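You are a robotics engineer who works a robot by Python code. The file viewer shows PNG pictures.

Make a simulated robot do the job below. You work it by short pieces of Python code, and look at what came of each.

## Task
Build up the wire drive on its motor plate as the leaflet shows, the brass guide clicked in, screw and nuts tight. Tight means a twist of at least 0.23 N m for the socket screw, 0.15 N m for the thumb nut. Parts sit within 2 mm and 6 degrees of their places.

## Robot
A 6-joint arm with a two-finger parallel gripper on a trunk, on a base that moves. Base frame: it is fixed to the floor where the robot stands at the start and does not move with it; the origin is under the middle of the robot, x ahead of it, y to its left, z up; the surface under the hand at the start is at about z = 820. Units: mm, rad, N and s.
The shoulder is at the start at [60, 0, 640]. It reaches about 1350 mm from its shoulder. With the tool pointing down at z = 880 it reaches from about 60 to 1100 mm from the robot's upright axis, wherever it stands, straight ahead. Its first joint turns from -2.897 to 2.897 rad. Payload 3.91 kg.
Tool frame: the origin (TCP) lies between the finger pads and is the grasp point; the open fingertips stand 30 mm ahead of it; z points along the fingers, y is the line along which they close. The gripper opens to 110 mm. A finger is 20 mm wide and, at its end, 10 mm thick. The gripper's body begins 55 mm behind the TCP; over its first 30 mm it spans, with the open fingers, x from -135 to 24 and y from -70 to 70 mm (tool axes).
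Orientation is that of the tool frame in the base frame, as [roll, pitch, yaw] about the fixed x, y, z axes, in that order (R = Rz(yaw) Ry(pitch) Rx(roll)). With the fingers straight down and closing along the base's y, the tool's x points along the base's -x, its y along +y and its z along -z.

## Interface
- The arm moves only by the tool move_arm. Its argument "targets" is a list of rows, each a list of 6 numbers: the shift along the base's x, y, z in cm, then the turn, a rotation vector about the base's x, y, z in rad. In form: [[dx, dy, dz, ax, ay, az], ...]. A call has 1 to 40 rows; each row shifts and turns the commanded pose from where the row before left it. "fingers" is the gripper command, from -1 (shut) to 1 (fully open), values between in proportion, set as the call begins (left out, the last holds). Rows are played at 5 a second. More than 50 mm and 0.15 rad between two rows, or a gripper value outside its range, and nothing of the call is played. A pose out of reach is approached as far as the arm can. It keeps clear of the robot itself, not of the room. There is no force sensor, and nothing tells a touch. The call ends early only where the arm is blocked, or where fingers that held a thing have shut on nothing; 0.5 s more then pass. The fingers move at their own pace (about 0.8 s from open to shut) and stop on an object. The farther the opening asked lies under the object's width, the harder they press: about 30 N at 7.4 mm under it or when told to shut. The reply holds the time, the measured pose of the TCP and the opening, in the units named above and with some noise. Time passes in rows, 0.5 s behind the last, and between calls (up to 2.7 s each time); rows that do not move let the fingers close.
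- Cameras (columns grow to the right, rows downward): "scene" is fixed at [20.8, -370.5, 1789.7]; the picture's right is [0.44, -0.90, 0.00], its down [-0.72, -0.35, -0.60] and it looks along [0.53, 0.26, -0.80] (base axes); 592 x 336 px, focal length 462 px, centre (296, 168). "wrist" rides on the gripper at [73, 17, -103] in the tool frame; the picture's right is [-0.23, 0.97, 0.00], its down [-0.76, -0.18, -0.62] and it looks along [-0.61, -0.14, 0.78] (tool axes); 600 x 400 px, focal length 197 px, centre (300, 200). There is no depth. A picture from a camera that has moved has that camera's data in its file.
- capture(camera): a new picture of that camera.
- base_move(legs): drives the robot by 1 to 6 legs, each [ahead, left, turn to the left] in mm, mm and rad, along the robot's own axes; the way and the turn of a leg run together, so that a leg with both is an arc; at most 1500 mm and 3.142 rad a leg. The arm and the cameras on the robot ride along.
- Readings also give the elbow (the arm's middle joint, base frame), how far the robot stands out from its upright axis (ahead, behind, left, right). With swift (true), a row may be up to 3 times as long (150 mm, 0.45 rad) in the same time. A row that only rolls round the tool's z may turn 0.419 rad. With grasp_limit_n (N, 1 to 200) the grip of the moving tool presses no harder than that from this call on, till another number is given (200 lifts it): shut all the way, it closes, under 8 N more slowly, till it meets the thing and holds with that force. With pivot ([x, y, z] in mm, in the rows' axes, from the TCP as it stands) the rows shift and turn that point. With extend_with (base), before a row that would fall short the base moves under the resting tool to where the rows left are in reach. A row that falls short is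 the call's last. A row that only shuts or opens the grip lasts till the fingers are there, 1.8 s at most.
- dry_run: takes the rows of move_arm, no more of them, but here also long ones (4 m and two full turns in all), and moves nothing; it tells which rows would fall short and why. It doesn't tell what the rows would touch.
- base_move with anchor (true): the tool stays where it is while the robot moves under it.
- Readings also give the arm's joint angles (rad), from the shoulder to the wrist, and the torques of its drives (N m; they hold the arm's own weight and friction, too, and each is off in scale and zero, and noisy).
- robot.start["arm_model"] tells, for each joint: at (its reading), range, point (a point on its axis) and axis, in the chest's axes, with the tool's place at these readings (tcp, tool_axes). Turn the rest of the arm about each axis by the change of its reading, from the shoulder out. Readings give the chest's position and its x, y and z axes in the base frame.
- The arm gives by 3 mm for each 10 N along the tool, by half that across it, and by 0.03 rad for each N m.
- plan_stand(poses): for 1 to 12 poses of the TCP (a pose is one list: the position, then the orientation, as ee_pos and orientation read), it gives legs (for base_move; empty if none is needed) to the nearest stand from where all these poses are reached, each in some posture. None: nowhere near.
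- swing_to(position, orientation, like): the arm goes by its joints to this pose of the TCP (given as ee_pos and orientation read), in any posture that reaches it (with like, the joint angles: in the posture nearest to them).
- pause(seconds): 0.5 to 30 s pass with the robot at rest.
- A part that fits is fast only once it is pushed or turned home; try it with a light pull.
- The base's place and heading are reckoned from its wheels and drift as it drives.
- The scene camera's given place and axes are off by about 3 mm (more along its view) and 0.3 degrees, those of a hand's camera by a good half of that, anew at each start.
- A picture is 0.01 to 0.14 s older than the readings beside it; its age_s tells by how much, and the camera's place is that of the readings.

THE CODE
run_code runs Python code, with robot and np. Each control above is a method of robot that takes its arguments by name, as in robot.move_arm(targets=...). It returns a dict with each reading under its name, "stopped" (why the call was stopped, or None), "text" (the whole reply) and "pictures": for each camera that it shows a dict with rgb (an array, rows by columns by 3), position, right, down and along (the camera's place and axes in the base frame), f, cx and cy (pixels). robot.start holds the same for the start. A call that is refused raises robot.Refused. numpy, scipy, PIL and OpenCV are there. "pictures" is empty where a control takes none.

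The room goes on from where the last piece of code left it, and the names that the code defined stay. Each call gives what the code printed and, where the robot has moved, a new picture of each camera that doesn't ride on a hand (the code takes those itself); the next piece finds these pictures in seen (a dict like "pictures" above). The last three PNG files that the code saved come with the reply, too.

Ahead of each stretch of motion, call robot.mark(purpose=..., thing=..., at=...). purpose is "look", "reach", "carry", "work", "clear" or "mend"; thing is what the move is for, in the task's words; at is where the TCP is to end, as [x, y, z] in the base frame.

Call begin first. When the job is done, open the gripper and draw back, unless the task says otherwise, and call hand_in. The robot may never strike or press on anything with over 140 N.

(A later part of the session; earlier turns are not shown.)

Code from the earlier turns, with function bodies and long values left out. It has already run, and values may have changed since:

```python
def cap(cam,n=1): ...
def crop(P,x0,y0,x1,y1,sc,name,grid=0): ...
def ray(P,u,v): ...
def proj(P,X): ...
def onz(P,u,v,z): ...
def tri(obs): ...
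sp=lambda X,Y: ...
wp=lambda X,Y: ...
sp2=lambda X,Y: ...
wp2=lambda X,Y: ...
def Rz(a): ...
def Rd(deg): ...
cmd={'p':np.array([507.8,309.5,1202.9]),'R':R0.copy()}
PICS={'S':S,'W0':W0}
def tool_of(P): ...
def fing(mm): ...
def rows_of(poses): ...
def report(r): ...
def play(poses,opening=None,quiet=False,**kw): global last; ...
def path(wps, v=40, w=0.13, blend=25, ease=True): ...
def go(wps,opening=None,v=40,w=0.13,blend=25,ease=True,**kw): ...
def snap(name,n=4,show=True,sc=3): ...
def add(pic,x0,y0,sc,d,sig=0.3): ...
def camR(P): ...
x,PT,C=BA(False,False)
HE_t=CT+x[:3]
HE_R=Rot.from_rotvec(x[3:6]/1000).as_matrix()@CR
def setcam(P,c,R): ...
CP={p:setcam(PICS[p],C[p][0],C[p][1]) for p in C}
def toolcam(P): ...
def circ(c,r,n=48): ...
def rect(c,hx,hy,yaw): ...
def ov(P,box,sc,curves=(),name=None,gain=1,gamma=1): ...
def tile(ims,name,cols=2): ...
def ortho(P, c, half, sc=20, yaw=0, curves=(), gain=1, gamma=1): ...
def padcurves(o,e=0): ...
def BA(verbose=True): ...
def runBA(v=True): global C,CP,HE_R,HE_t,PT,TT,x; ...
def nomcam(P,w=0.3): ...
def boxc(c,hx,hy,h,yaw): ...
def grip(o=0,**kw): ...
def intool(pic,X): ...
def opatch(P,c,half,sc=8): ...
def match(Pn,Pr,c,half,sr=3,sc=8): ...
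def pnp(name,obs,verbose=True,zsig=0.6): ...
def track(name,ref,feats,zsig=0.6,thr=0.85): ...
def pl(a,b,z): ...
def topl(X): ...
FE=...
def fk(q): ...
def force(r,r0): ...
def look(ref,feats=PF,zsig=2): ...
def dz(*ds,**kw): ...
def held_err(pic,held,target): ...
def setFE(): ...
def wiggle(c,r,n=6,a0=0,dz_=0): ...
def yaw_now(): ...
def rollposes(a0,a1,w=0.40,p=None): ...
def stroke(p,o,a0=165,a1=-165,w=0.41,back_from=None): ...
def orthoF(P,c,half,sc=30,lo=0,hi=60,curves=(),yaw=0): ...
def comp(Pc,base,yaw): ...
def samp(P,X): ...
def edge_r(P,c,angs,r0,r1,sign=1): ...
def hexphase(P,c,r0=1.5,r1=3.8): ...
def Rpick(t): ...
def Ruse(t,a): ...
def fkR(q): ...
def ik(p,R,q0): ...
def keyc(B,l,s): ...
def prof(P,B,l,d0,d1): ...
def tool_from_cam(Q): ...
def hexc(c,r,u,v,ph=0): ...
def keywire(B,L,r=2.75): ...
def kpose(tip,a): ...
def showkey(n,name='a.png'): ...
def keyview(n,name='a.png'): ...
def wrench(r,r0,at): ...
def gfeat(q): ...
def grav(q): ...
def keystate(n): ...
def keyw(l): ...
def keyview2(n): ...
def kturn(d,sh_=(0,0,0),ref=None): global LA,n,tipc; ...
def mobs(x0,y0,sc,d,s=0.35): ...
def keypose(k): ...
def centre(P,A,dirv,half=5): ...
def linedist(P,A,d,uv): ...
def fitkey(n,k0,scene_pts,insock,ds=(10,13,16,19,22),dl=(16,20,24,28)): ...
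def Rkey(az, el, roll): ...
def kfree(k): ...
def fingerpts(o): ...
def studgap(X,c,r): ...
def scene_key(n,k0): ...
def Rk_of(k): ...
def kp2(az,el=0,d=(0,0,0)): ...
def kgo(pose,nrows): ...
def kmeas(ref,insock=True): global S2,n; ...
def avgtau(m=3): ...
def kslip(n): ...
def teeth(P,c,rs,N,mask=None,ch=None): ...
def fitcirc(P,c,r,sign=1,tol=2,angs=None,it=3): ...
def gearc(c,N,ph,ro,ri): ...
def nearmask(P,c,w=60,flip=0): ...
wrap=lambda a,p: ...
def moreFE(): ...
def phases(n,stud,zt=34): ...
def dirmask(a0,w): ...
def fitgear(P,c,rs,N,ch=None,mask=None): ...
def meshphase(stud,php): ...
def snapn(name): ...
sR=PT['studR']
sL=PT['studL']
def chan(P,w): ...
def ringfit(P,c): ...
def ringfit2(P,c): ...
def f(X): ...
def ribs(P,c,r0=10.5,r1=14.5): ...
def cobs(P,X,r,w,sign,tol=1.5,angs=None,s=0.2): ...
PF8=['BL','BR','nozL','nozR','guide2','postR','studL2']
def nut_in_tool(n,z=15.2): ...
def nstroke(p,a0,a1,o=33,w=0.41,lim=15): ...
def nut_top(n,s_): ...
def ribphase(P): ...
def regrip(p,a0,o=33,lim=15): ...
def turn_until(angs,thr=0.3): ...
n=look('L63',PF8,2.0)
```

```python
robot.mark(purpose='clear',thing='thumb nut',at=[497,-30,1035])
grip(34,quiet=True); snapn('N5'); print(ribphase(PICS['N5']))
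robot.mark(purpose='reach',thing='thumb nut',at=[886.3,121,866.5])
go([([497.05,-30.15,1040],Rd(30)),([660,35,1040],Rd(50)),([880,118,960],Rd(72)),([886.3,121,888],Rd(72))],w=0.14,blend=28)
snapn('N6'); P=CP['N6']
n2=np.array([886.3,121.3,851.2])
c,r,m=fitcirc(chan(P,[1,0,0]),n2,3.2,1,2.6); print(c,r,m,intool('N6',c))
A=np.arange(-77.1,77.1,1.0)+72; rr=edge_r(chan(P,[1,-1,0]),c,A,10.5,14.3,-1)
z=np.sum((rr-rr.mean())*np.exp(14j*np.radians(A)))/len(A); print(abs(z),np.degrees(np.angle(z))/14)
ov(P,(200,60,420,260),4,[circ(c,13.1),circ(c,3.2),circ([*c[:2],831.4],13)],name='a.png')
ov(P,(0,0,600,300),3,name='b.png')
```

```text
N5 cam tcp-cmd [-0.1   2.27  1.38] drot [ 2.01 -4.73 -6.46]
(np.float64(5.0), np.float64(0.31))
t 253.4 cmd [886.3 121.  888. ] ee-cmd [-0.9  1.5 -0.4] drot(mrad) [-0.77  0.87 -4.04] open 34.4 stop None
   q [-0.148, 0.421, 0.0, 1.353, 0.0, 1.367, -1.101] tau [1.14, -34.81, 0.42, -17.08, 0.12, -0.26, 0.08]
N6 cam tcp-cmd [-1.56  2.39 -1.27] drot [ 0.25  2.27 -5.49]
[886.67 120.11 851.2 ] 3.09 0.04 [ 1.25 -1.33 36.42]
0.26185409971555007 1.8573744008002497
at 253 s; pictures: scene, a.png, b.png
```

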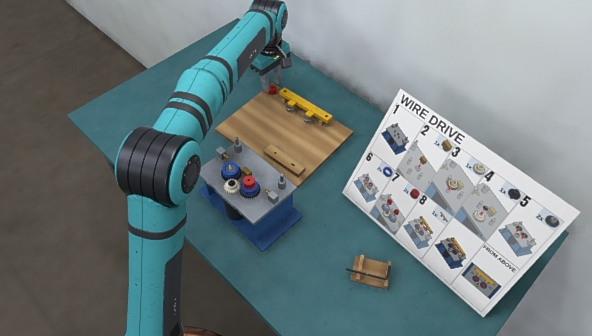

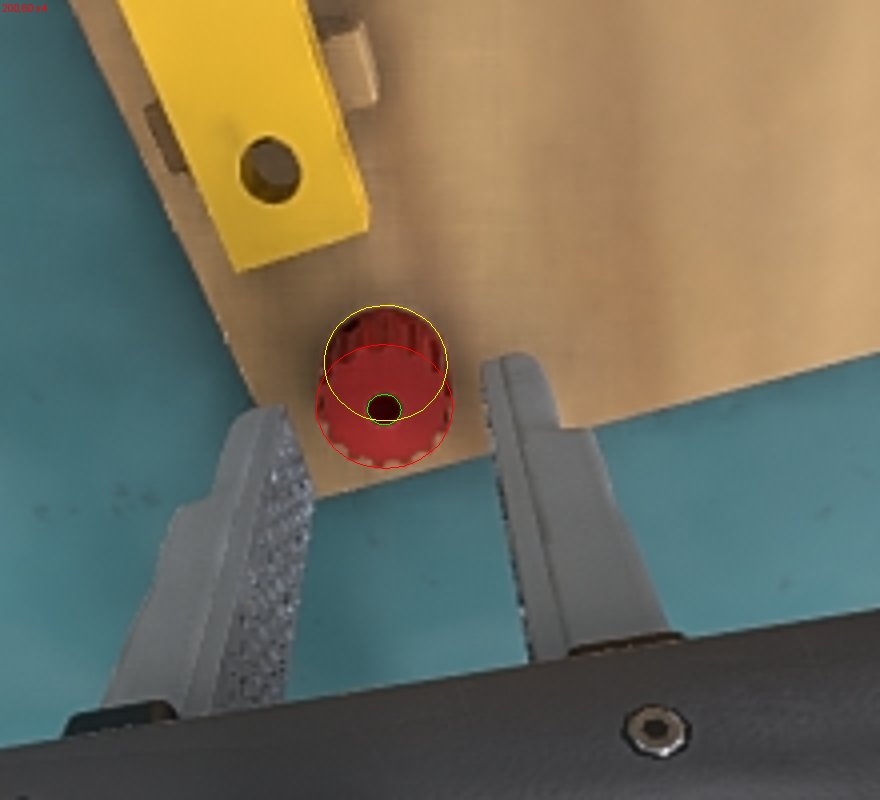

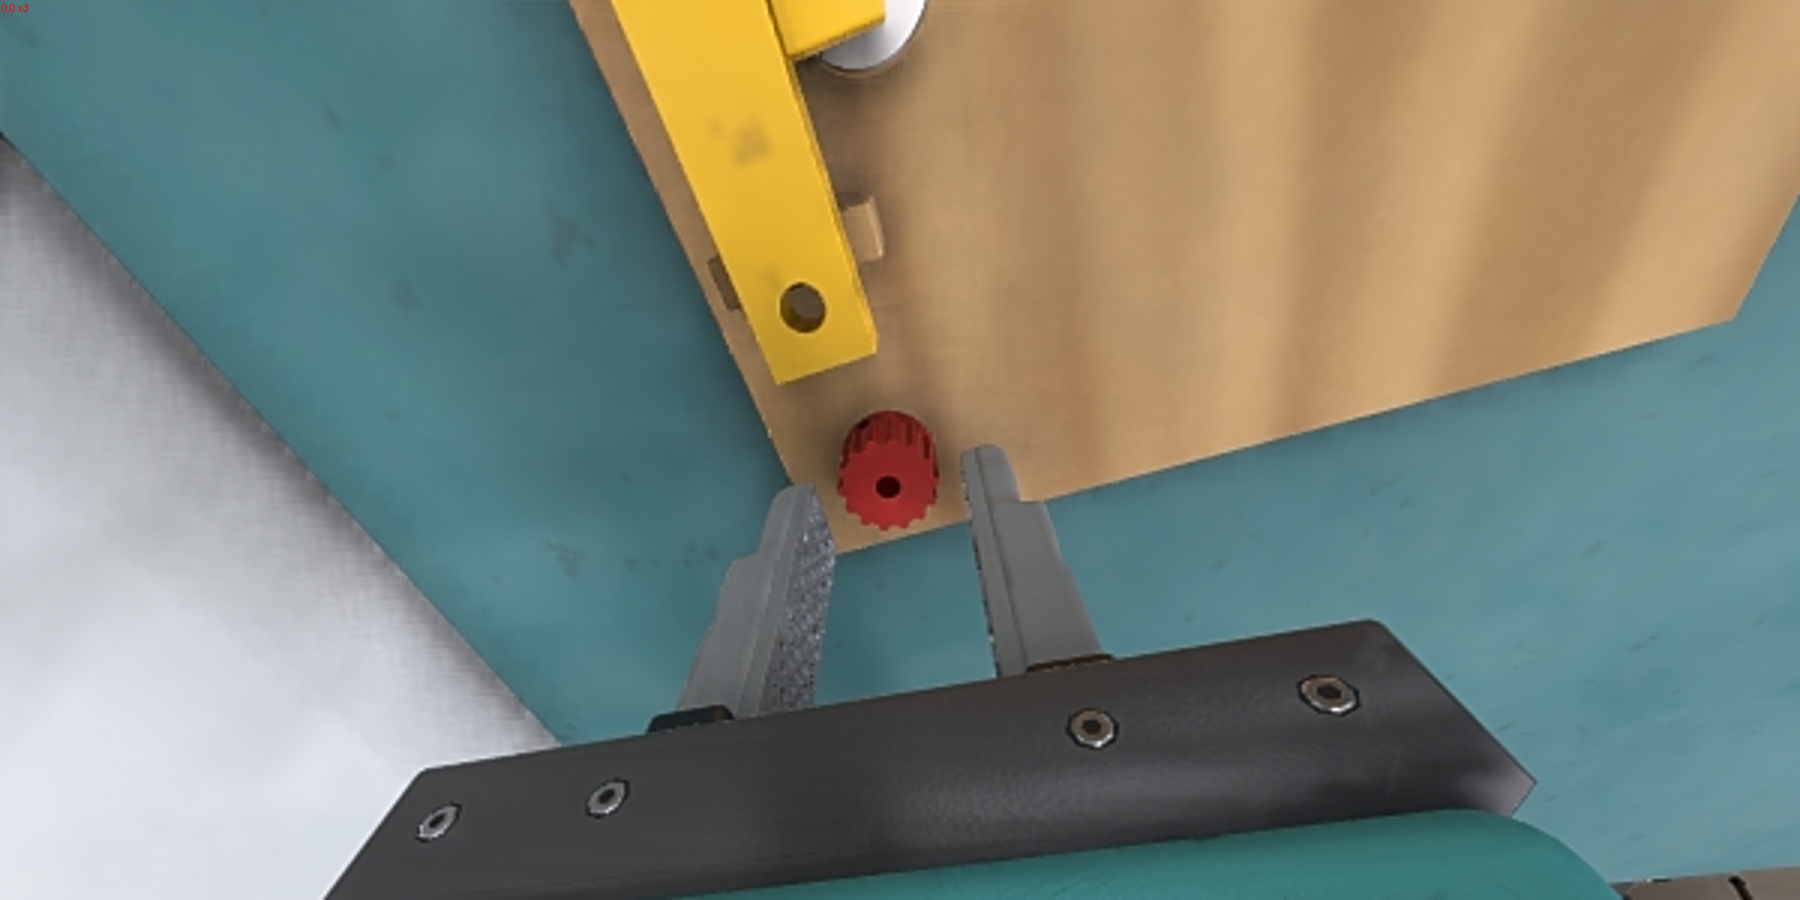

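```python
go([([887.15,119.65,880],Rd(77)),([887.15,119.65,866.5],Rd(79))],blend=4)
snapn('N7'); P=CP['N7']
c,r,m=fitcirc(chan(P,[1,0,0]),c,3.2,1,2.4); print(c,r,m,intool('N7',c))
if np.linalg.norm(intool('N7',c)[:2]-[0.2,0.1])<0.9:
    grip(0)
    snapn('N8'); P=CP['N8']
    c,r,m=fitcirc(chan(P,[1,0,0]),c,3.2,1,2.4); print(c,r,m,intool('N8',c),ribphase(PICS['N8']))
ov(P,(240,110,360,220),8,[circ(c,13.1),circ(c,3.2),circ([*c[:2],831.4],13)],name='a.png',gamma=0.8)
```

```text
t 254.6 cmd [887.15 119.65 866.5 ] ee-cmd [-0.15  2.55 -0.6 ] drot(mrad) [-0.67  1.76 -9.22] open 34.4 stop None
   q [-0.147, 0.428, 0.0, 1.381, -0.002, 1.33, -1.22] tau [0.79, -34.75, 0.83, -16.95, 0.14, -0.22, 0.15]
N7 cam tcp-cmd [-0.79  3.45 -0.08] drot [ -0.66   1.25 -11.34]
[886.36 120.56 851.2 ] 3.14 0.04 [ 0.22  0.52 15.28]
t 255.1 cmd [887.15 119.65 866.5 ] ee-cmd [-0.15  2.65 -0.1 ] drot(mrad) [-2.24  4.11 -9.22] open 23.3 stop None
   q [-0.147, 0.428, 0.0, 1.381, -0.002, 1.332, -1.22] tau [1.04, -34.56, 0.83, -17.41, 0.05, -0.05, 0.13]
N8 cam tcp-cmd [-0.79  3.48  0.34] drot [ -1.31   2.23 -11.33]
[886.6  120.52 851.2 ] 3.11 0.05 [ 0.22  0.26 15.4 ] (np.float64(-0.7), np.float64(0.39))
at 255 s; pictures: scene, a.png
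```

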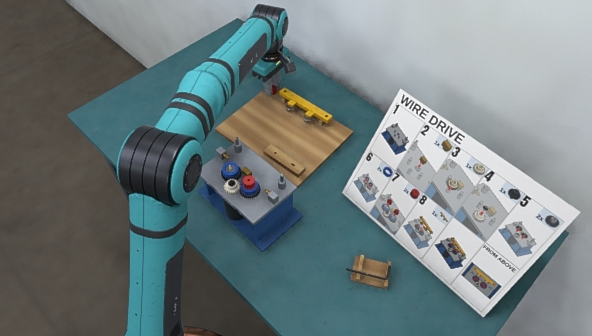

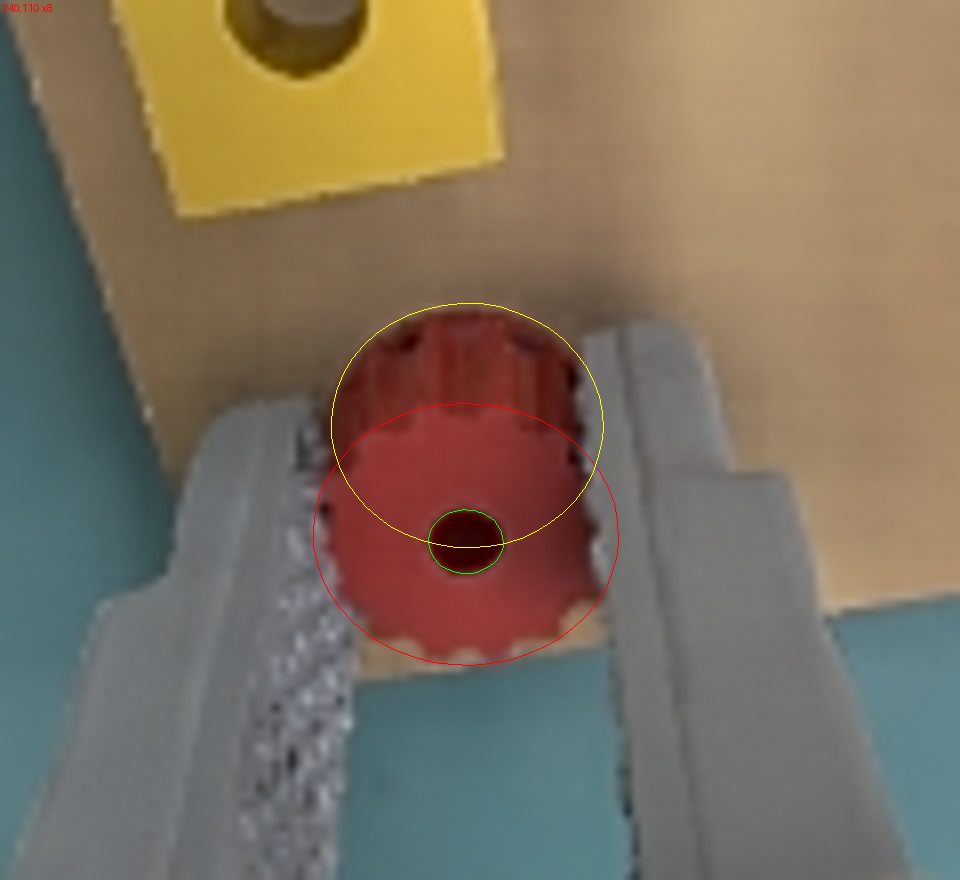

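```python
robot.mark(purpose='carry',thing='thumb nut',at=[517.7,30.6,990])
go([([887.15,119.65,925],Rd(79)),([720,82,1045],Rd(120)),([517.7,30.6,1045],Rd(166)),([517.7,30.6,1003],Rd(171.1))],w=0.14,blend=30)
free=last
PF9=['BL','BR','nozL','nozR','guide2','postL','postR','colL','colR']
n=look('L59',PF9,1.0); hp=np.array([0.3,0.2,35.0]); print(n,held_err(n,hp,sL),nut_in_tool(n))
P=CP[n]
ov(P,(130,20,470,260),4,[circ([*sL[:2],951.8],11),circ([*sL[:2],951.8],18.3),circ(PT['postL'],4),circ(PT['postR'],4),circ([*sR[:2],970.8],3.1),circ(FE['colL'][0],8.6)],name='a.png')
```

```text
t 258.7 cmd [ 517.7   30.6 1003. ] ee-cmd [-0.9  1.7  1.1] drot(mrad) [ -2.24   2.39 -10.66] open 23.3 stop None
   q [-0.072, -0.234, 0.0, 1.922, -0.002, 1.456, -2.901] tau [0.26, -7.53, 0.41, -17.38, -0.05, -0.06, 0.16]
L68 seen-cmd [ -1.32   0.79   0.85  -1.34   1.53 -10.68] res [ 0.1  0.2  0.1 -0.1]
   BL:0.91 BR:0.90 nozL:0.85 nozR:0.74 guide2:0.66 postL:0.56 postR:0.69 colL:0.30 colR:0.00
L68 [ 0.97  0.27 -4.54] (array([ 0.42,  0.32, 15.2 ]), np.float64(3.07))
at 259 s; pictures: scene, a.png
```

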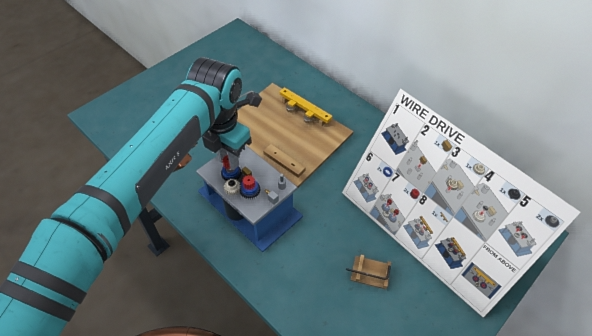

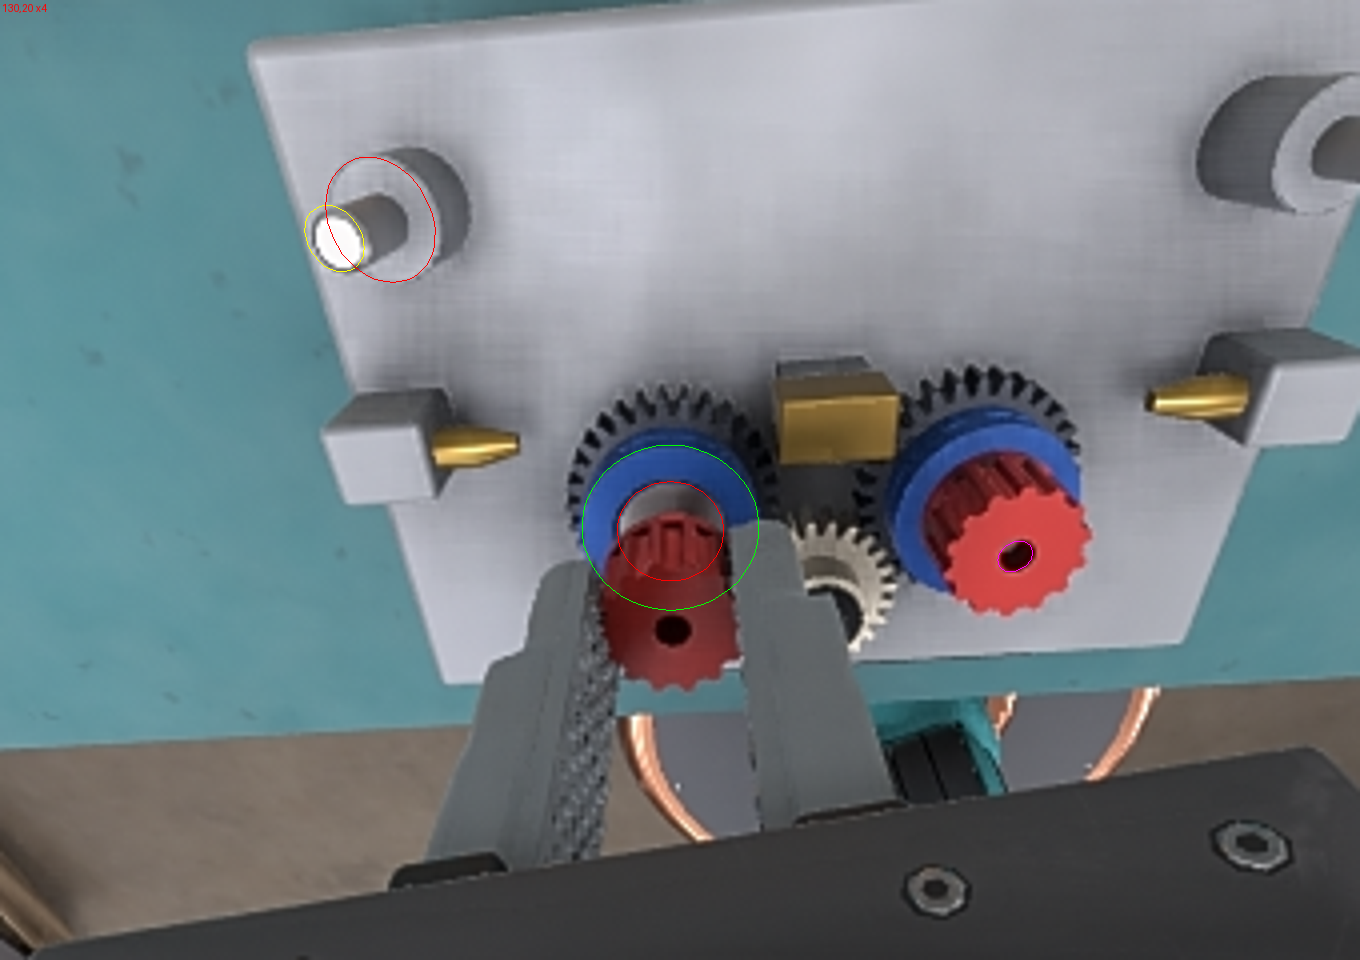

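```python
P=CP['L68']
ob=[cobs(P,[*sL[:2],951.8],11.5,[-1,0,1],1,angs=np.arange(-90,90,6),s=0.4),
    cobs(P,[*sR[:2],970.8],3.1,[1,0,0],1,s=0.3),
    cobs(P,PT['postL'],3.3,[1,1,1],-1,s=0.5),
    cobs(P,PT['postR'],3.5,[1,1,1],-1,s=1.0)]
ob+=[(FE[k][0],proj(P,FE[k][0]),0.5) for k in ('BL','BR')]
pnp('L68',ob,True,1.0); e=held_err('L68',hp,sL); print(e)
# the same ring edge as seen when the first nut slid on
for k,s_ in (('L59',sR),('L68',sL)):
    A=np.arange(-70,71,10); print(k,np.round(edge_r(chan(CP[k],[-1,0,1]),np.array([*s_[:2],951.8]),A,10,13,1),2))
```

```text
[-0.44  0.1   0.  ] 11.75 0.03
[-0.1  -0.46  0.  ] 3.12 0.07
[-0.55 -0.24  0.  ] 3.09 0.05
[ 0.44 -0.03  0.  ] 3.82 0.09
L68 seen-cmd [ -1.03   1.08   0.87  -2.03   1.5  -12.46] res [ 0.8 -0.8 -0.8  0.5 -0.8 -0.7  0.1  0.9  1.   0.7  0.7 -0.2]
[ 0.67  0.01 -4.56]
L59 [11.2  11.07 10.96 11.01 11.02 11.15 11.15 11.21 11.25 11.33 11.58 11.61 11.59 11.91 12.61]
L68 [11.46 11.39 11.41 11.39 11.47 11.5  11.58 11.63 11.68 11.71 11.76 11.9  11.94 11.76 11.88]
at 259 s; pictures: none, as the robot has not moved
```

```python
p=cmd['p'].copy(); d=np.array([0.35,0.0,0])
play([(p+d+[0,0,-2.5],cmd['R']),(p+d+[0,0,-5],cmd['R']),(p+d+[0,0,-7],cmd['R'])]); F=force(last,free); print(F)
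PF9=['BL','BR','nozL','nozR','guide2','postL','colL','colR']
n=look('L68',PF9,2.0); print(n,held_err(n,hp,sL),nut_in_tool(n))
if abs(F[2])<1.5:
    p=cmd['p'].copy(); e=held_err(n,hp,sL)*[0.5,0.5,0]
    play([(p+e+[0,0,-3],cmd['R']),(p+e+[0,0,-5.5],cmd['R']),(p+e+[0,0,-6.6],cmd['R'])]); print(force(last,free))
    n=look('L68',PF9,2.0); print(n,TT[n][0],held_err(n,hp,sL),nut_in_tool(n))
```

```text
t 259.5 cmd [518.05  30.6  996.  ] ee-cmd [-1.05  1.5   1.4 ] drot(mrad) [ -4.53   0.74 -12.67] open 23.3 stop None
   q [-0.073, -0.234, 0.0, 1.93, -0.003, 1.443, -2.899] tau [-0.06, -7.33, 0.57, -16.03, 0.71, 0.05, 0.1]
[ 0.73 -2.89  2.  ]
L69 seen-cmd [ -0.83   1.27   2.23  -2.92   0.55 -13.95] res [-0.   0.  -0.3 -0.2 -3.1  0.6 -0.1 -0.1  0.2  0.4  0.2  0.2  1.4 -0.8  0.1 -0.1]
   BL:0.99 BR:0.99 nozL:0.98 nozR:0.98 guide2:0.96 postL:0.97 colL:0.97 colR:0.98
L69 [ 0.09 -0.15  1.08] (array([ 0.42,  0.32, 15.2 ]), np.float64(3.08))
at 259 s; pictures: scene
```

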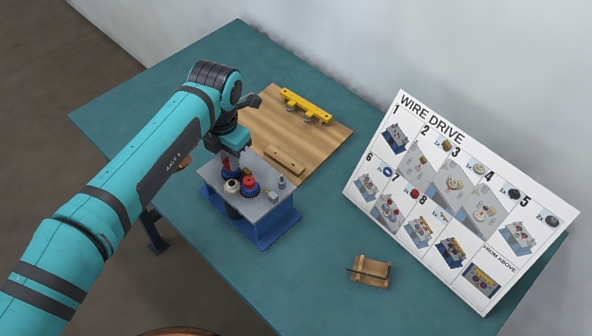

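```python
p=cmd['p'].copy()
play([(p+[0,-0.6,0],cmd['R']),(p+[0,-0.6,-0.5],cmd['R'])]); F=force(last,free); print(F)
n=look('L68',PF9,2.0); print(n,held_err(n,hp,sL),nut_in_tool(n))
```

```text
t 260.1 cmd [518.05  30.   995.5 ] ee-cmd [ 0.35  2.7  -1.3 ] drot(mrad) [ -2.24   2.39 -12.66] open 23.3 stop None
   q [-0.072, -0.232, 0.0, 1.934, -0.002, 1.44, -2.901] tau [0.65, -8.12, 0.92, -17.43, -0.06, -0.02, 0.07]
[ 0.21  0.14 -0.33]
L70 seen-cmd [ -0.53   1.41   0.29  -1.44   1.96 -13.74] res [ 0.1  0.1 -0.1 -0.1 -1.6 -0.   0.2 -0.  -0.5  1.1 -0.1  0.4  1.6 -1.5  0.1 -0.1]
   BL:0.99 BR:0.99 nozL:0.98 nozR:0.98 guide2:0.95 postL:0.96 colL:0.96 colR:0.97
L70 [-0.15  0.26  3.52] (array([ 0.42,  0.32, 15.2 ]), np.float64(3.08))
at 260 s; pictures: scene
```

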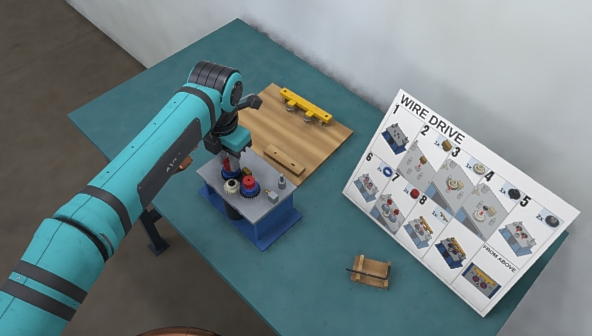

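```python
dz(-2.8,-5,-6.0)
n=look('L70',PF9,2.0); print(n,TT[n][0],held_err(n,hp,sL),nut_in_tool(n),nut_top(n,sL))
```

```text
t 260.9 cmd [518.05  30.   989.5 ] ee-cmd [0.15 1.2  0.2 ] drot(mrad) [-3.55  0.57 -7.67] open 23.3 stop None
   q [-0.072, -0.232, 0.0, 1.943, -0.003, 1.429, -2.906] tau [-0.77, -7.83, 0.39, -15.38, 0.52, 0.61, 0.15]
   F [ 3.   -2.17  2.11]
L71 seen-cmd [-0.25  0.96  1.62 -3.39  1.67 -6.99] res [-0.3  0.2 -0.3  0.5  0.9 -0.6  0.1 -0.2 -0.7  0.2 -0.5  0.4  0.7 -0.6  0.3 -0.1]
   BL:0.99 BR:1.00 nozL:0.98 nozR:0.98 guide2:0.95 postL:0.98 colL:0.98 colR:0.98
L71 [517.8   30.96 991.12] [-0.45  0.78  8.2 ] (array([ 0.65,  0.29, 15.2 ]), np.float64(3.07)) [517.37  30.94 974.18]
at 261 s; pictures: scene
```

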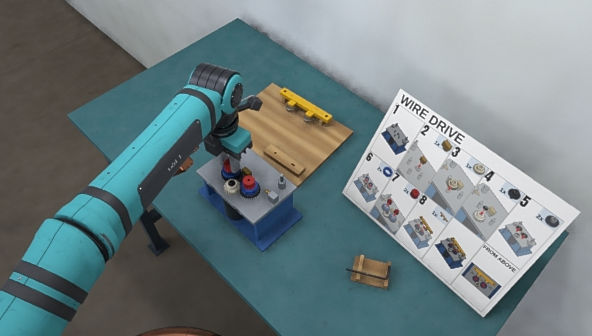

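```python
robot.mark(purpose='work',thing='thumb nut',at=[518.2,29.9,989.5])
ps=rollposes(171.1,-163.2,0.36); ps=[(p+np.array([0.15,-0.1,-0.5])*(i+1)/len(ps),R) for i,(p,R) in enumerate(ps)]
play(ps); print(force(last,free))
n=look('L71',PF9,2.0); print(n,TT[n][0],held_err(n,hp,sL),nut_top(n,sL)); refL=n
dz(1.5,3.2)
n2=look(n,PF9,2.0); print(n2,TT[n2][0],held_err(n2,hp,sL),nut_top(n2,sL))
tile([ov(CP[k],(180,60,420,230),4) for k in (n,n2)],'a.png',1)
```

```text
t 265.0 cmd [518.2  29.9 989. ] ee-cmd [-0.8  0.6  0.8] drot(mrad) [-3.73 -0.07 -8.21] open 23.3 stop None
   q [-0.073, -0.232, 0.0, 1.944, -0.005, 1.428, 2.93] tau [-0.81, -8.62, 0.48, -16.52, 0.57, 0.42, 0.1]
[ 2.26 -2.42  0.32]
L72 seen-cmd [-0.53  1.04  1.21 -5.26  2.7  -7.7 ] res [ 0.9  0.2 -0.2 -0.5  5.   1.4  0.7 -0.  -2.5 -1.8 -0.9  1.5]
   BL:0.92 BR:0.98 nozL:0.95 nozR:0.93 guide2:0.78 postL:0.88 colL:0.00 colR:0.89
L72 [517.67  30.94 990.21] [-0.37  0.73  9.1 ] [517.59  30.71 973.88]
t 265.5 cmd [518.2  29.9 992.2] ee-cmd [-0.7  0.6 -2.4] drot(mrad) [-4.3   1.85 -8.21] open 23.3 stop None
   q [-0.073, -0.232, 0.0, 1.944, -0.005, 1.429, 2.93] tau [0.22, -11.12, 0.92, -19.72, 0.54, 0.54, 0.03]
   F [ 2.7  -2.06 -5.6 ]
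L73 seen-cmd [-0.51  1.   -1.9  -4.48  2.78 -7.6 ] res [ 0.2 -0.1  0.   0.1  0.1 -0.1  0.   0.1 -0.2 -0.  -0.1 -0.1  0.1  0.  -0.1  0.1]
   BL:1.00 BR:1.00 nozL:1.00 nozR:1.00 guide2:1.00 postL:0.99 colL:1.00 colR:1.00
L73 [517.69  30.9  990.3 ] [-0.38  0.74  9.01] [517.59  30.68 973.97]
at 266 s; pictures: scene, a.png
```

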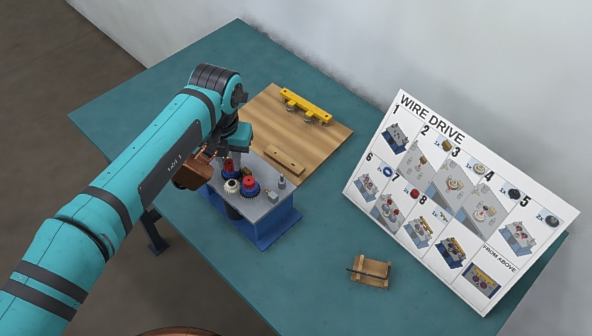

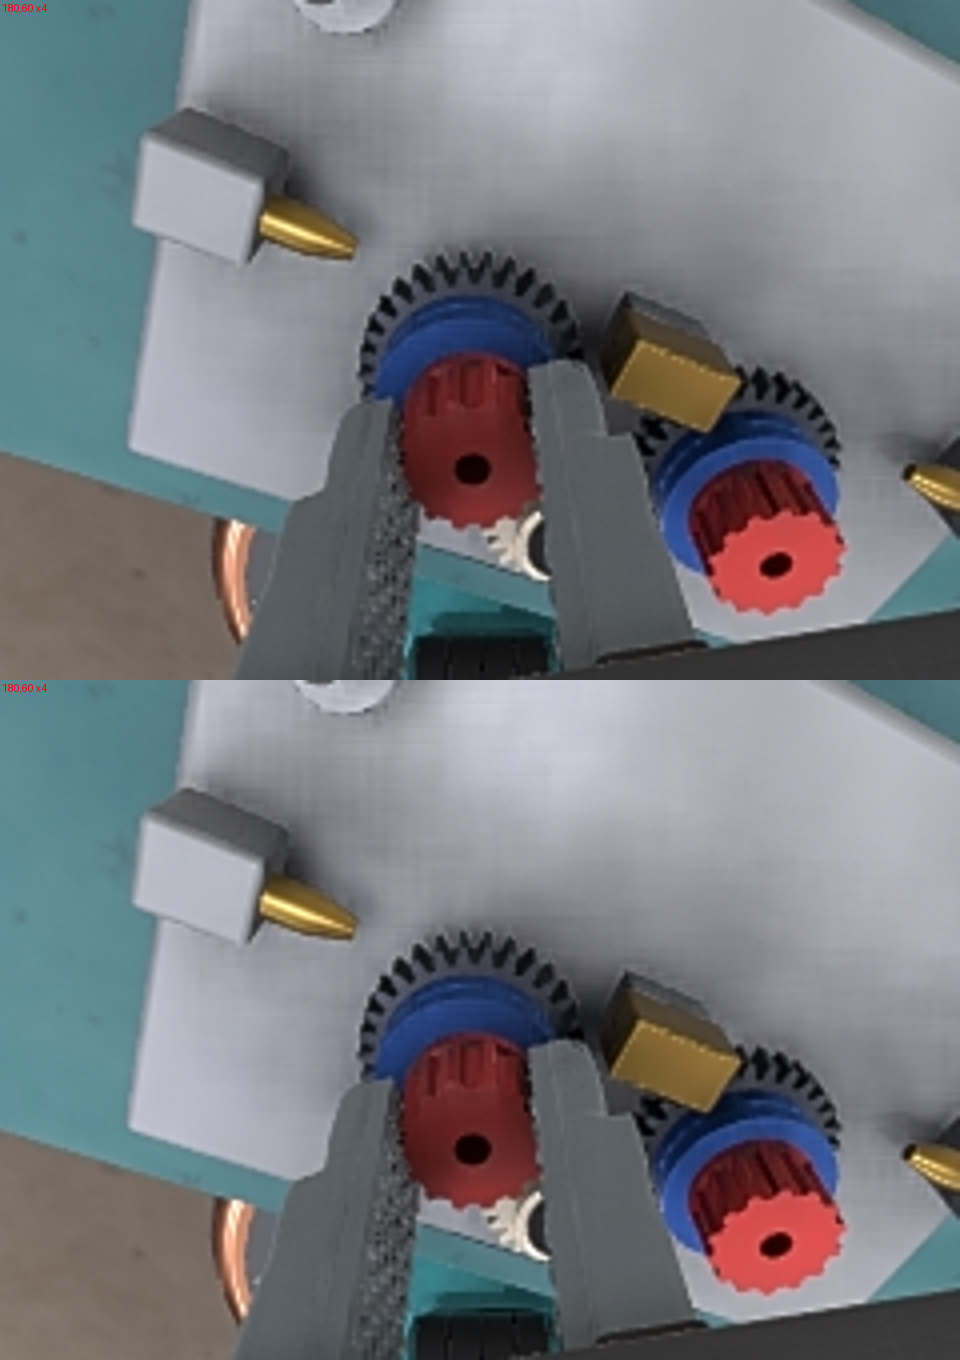

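```python
for z in (990.0,989.6,989.4):
    nstroke([518.25,29.85,z],171.1,-163.2,w=0.41)
    n=look(refL,PF9,2.0); a,b=ribphase(PICS['pre']),ribphase(PICS[n]); print(n,TT[n][0],nut_top(n,sL),a,b)
    if abs(a[0]-b[0])>3 or last['joint torques'][6]>0.3: break
tile([ov(PICS['pre'],(250,120,350,210),6),ov(CP[n],(250,120,350,210),6)],'a.png',2)
```

```text
t 274.7 cmd [518.25  29.85 990.  ] ee-cmd [-1.25  1.55  0.2 ] drot(mrad) [ -2.09   1.47 -12.21] open 24.2 stop None
   q [-0.072, -0.232, 0.0, 1.944, -0.002, 1.429, 2.93] tau [0.05, -9.24, 0.73, -17.91, 0.25, 0.41, 0.15]
   F [ 2.07 -1.04 -2.  ] tau7 before 0.13 0.14 open 24.1
L74 seen-cmd [-0.85  0.91  0.58 -1.52  1.27 -9.98] res [ 0.3 -0.3  0.6 -0.2 -2.3 -1.1 -0.1  0.1 -0.3  0.3 -0.  -0.   0.7  0.9  0.2  0.1]
   BL:1.00 BR:0.99 nozL:0.99 nozR:0.97 guide2:0.98 postL:0.96 colL:0.96 colR:0.98
L74 [517.4   30.76 990.58] [517.59  30.65 973.01] (np.float64(0.5), np.float64(0.33)) (np.float64(1.2), np.float64(0.34))
t 283.4 cmd [518.25  29.85 989.6 ] ee-cmd [-0.95  2.05  0.  ] drot(mrad) [  0.79   6.49 -13.22] open 24.2 stop None
   q [-0.07, -0.23, 0.0, 1.943, 0.0, 1.433, 2.929] tau [1.58, -8.23, 0.69, -18.99, 0.06, -0.8, 0.16]
   F [-2.96 -0.33 -1.78] tau7 before -0.03 0.07 open 24.3
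L75 seen-cmd [-1.06  0.74  0.18 -0.99  6.07 -9.71] res [-0.2 -0.   0.6 -0.   1.5  0.9 -0.4 -0.3 -0.8  0.5 -0.8 -0.6  0.7  0.1 -0.1 -0.2]
   BL:0.99 BR:0.99 nozL:0.99 nozR:0.98 guide2:0.97 postL:0.97 colL:0.97 colR:0.97
L75 [517.19  30.59 989.78] [517.58  30.64 972.04] (np.float64(1.8), np.float64(0.33)) (np.float64(2.7), np.float64(0.35))
t 292.1 cmd [518.25  29.85 989.4 ] ee-cmd [-1.55  2.15 -0.4 ] drot(mrad) [ -6.5    2.25 -11.2 ] open 24.2 stop None
   q [-0.073, -0.232, 0.0, 1.946, -0.007, 1.429, 2.934] tau [-0.1, -7.74, 0.43, -18.36, 0.94, -0.39, 0.15]
   F [-1.07 -3.92 -1.16] tau7 before 0.19 0.05 open 24.2
L76 seen-cmd [ -1.37   0.86   0.42  -6.41   3.92 -10.1 ] res [-0.3 -0.8  0.1  0.1  0.7 -0.1  0.1  0.2 -0.2 -0.2 -0.4 -0.2  0.2  0.9  0.1  0. ]
   BL:1.00 BR:0.99 nozL:0.99 nozR:0.99 guide2:0.98 postL:0.98 colL:0.97 colR:0.98
L76 [516.88  30.71 989.82] [517.59  30.66 971.15] (np.float64(2.3), np.float64(0.32)) (np.float64(3.1), np.float64(0.33))
at 292 s; pictures: scene, a.png
```

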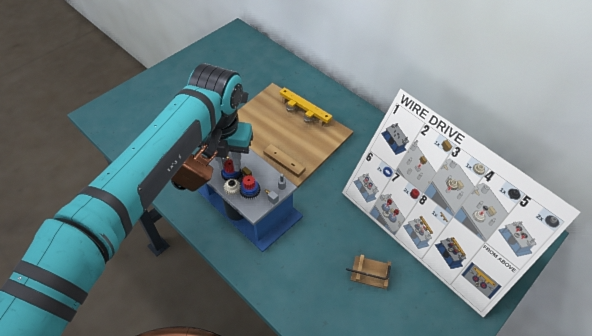

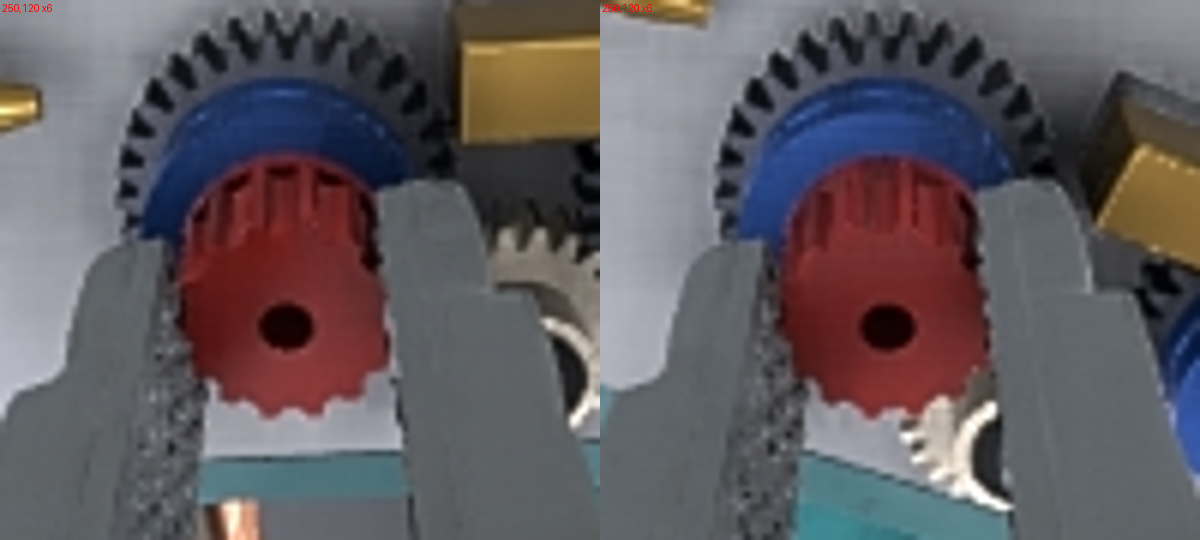

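```python
regrip([518.25,29.8,989.0],45.5)
turn_until([-45,-68,-90,-115,-140,-163])
tile([ov(PICS['pre'],(250,120,350,210),6),ov(PICS['post'],(250,120,350,210),6)],'a.png',2)
```

```text
gripped 24.1 0.19 (np.float64(-0.1), np.float64(0.33))
-45 tau7 0.13 lag -6 open 24.0 rib (np.float64(3.9), np.float64(0.34))
at 298 s; pictures: scene, a.png
```

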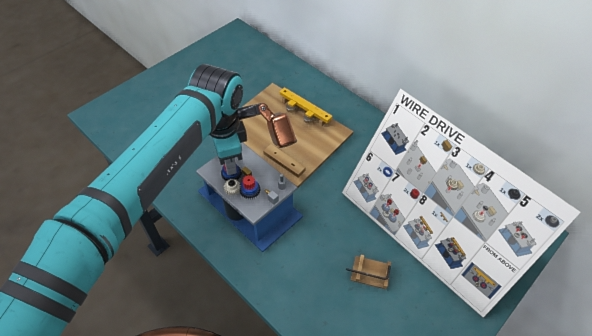

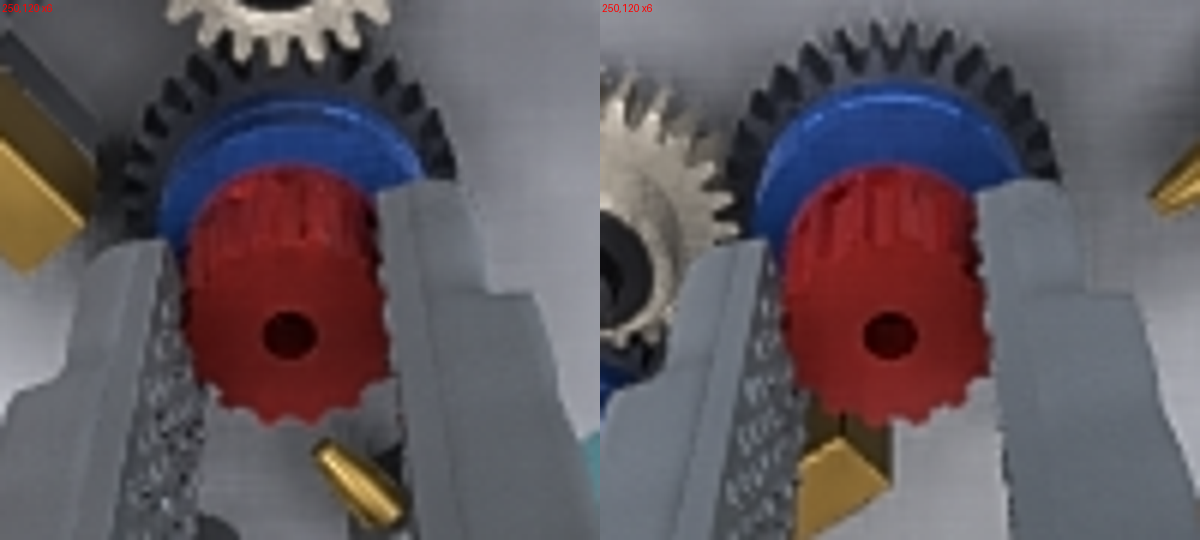

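```python
grip(0,grasp_limit_n=200,quiet=True); print('world',(3.9-45)%25.71)
for a in (-57,-69):
    play([(cmd['p'],Rd(a+6)),(cmd['p'],Rd(a))],quiet=True); P=cap('wrist',3); ph=ribphase(P)
    lag=(-last['joint angles'][0]-np.radians(a)-last['joint angles'][6])*1000
    print(a,'tau7',last['joint torques'][6],'lag',round(lag),'open',last['opening'],'rib',ph,'world',(ph[0]+a)%25.71)
```

```text
world 10.32
-57 tau7 0.37 lag -8 open 23.6 rib (np.float64(8.3), np.float64(0.35)) world 2.719999999999999
-69 tau7 0.41 lag -5 open 23.4 rib (np.float64(11.4), np.float64(0.33)) world 19.53
at 300 s; pictures: scene
```

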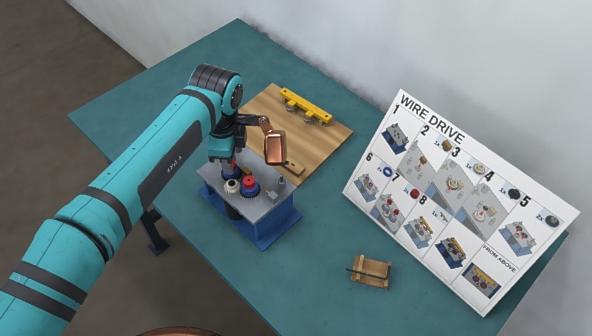

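```python
for a in (-79,):
    play([(cmd['p'],Rd(a+5)),(cmd['p'],Rd(a))],quiet=True); P=cap('wrist',3); ph=ribphase(P)
    lag=(-last['joint angles'][0]-np.radians(a)-last['joint angles'][6])*1000
    print(a,'tau7',last['joint torques'][6],'lag',round(lag),'open',last['opening'],'rib',ph,'world',(ph[0]+a)%25.71)
r=avgtau(2); print(grav(last['joint angles'])[6], r['joint torques'])
S=setcam(cap('scene',8),*C['S'])
ov(S,(265,75,345,135),14,[PT['yelL'],PT['yelR']],name='a.png')
ims=[]
for k in ['B1','B2','H1','E2','E1','F1','N6','N8']:
    P=CP[k] if k in CP else nomcam(PICS[k]); print(k,proj(P,PT['yelL']),proj(P,PT['yelR']))
```

```text
-79 tau7 0.39 lag -2 open 23.1 rib (np.float64(-8.2), np.float64(0.38)) world 15.64
tau7 samples [0.28 0.34 0.47]
0.11400697459194876 [  2.51 -10.05   0.76 -17.76  -1.05   0.76   0.47]
B1 [414.33 205.8 ] [317.37 172.7 ]
B2 [463.33 228.67] [347.08 176.12]
H1 [289.7  258.08] [166.68 280.06]
E2 [490.51 195.61] [312.56 234.28]
E1 [430.72 232.85] [296.65 259.11]
F1 [382.63 248.75] [257.8  278.81]
N6 [270.47 103.53] [ -194.31 -1166.9 ]
N8 [279.43 111.36] [-1261.38 -6623.03]
at 302 s; pictures: scene, a.png
```

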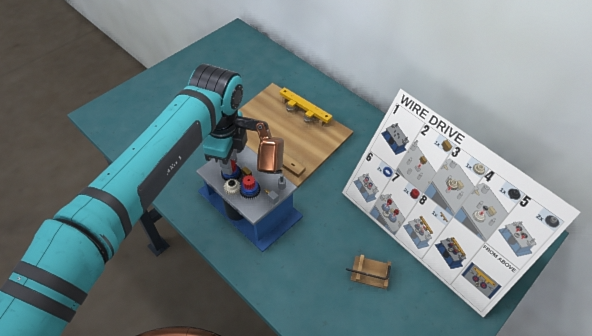

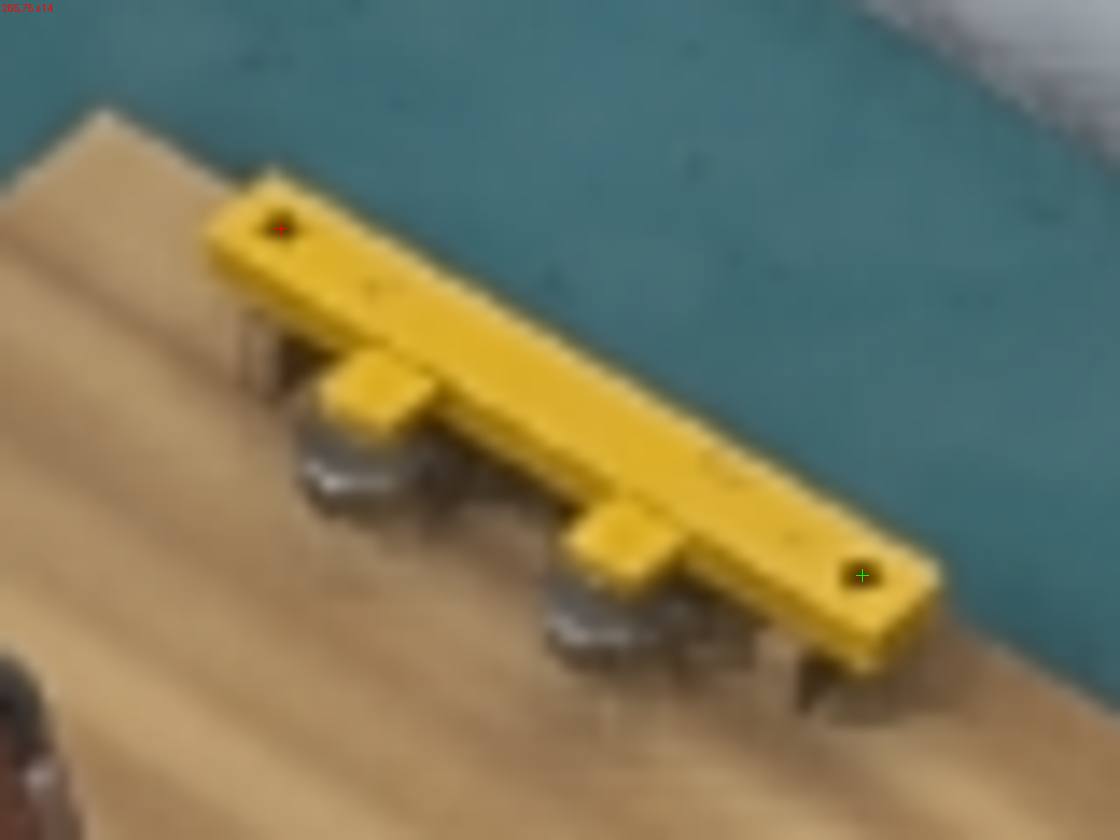

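```python
print(PT['yelL'],PT['yelR'],topl(PT['postL']),topl(PT['postR']))
def barmodel(cL,cR,zt,w=12,L=88,t=12):
    cL=np.array(cL,float);cR=np.array(cR,float); m=(cL+cR)/2; m[2]=zt; v=cL-cR; v[2]=0; v/=np.linalg.norm(v); u=np.array([v[1],-v[0],0])
    T=lambda a,b,z=0: m+a*u+b*v+[0,0,z]
    return [np.array([T(-w,-L),T(w,-L),T(w,L),T(-w,L),T(-w,-L)]),np.array([T(-w,-L,-t),T(w,-L,-t),T(w,L,-t),T(-w,L,-t),T(-w,-L,-t)]),circ(T(0,75),4.6),circ(T(0,-75),4.6)]
ims=[]
for k,box in (('B1',(290,145,440,230)),('B2',(310,140,460,225))):
    P=CP[k] if k in CP else nomcam(PICS[k]); ims.append(ov(P,box,9,barmodel(PT['yelL'],PT['yelR'],PT['yelL'][2])))
tile(ims,'a.png',1)
ims=[]
for k in ('N6','N8'):
    P=CP[k]; ims.append(ov(P,(190,0,330,140),6,barmodel(PT['yelL'],PT['yelR'],PT['yelL'][2]))); print(fitcirc(chan(P,[1,1,-1]),PT['yelL'],4.8,1,2.5))
tile(ims,'b.png',2)
```

```text
[875.71  74.81 864.1 ] [838.92 -70.61 864.1 ] [ 58.09  75.09 975.21] [ 57.79 -75.13 975.2 ]
(array([876.94,  73.73, 864.1 ]), np.float64(4.36), np.float64(0.03))
(array([876.6 ,  73.87, 864.1 ]), np.float64(4.39), np.float64(0.04))
at 302 s; pictures: a.png, b.png
```

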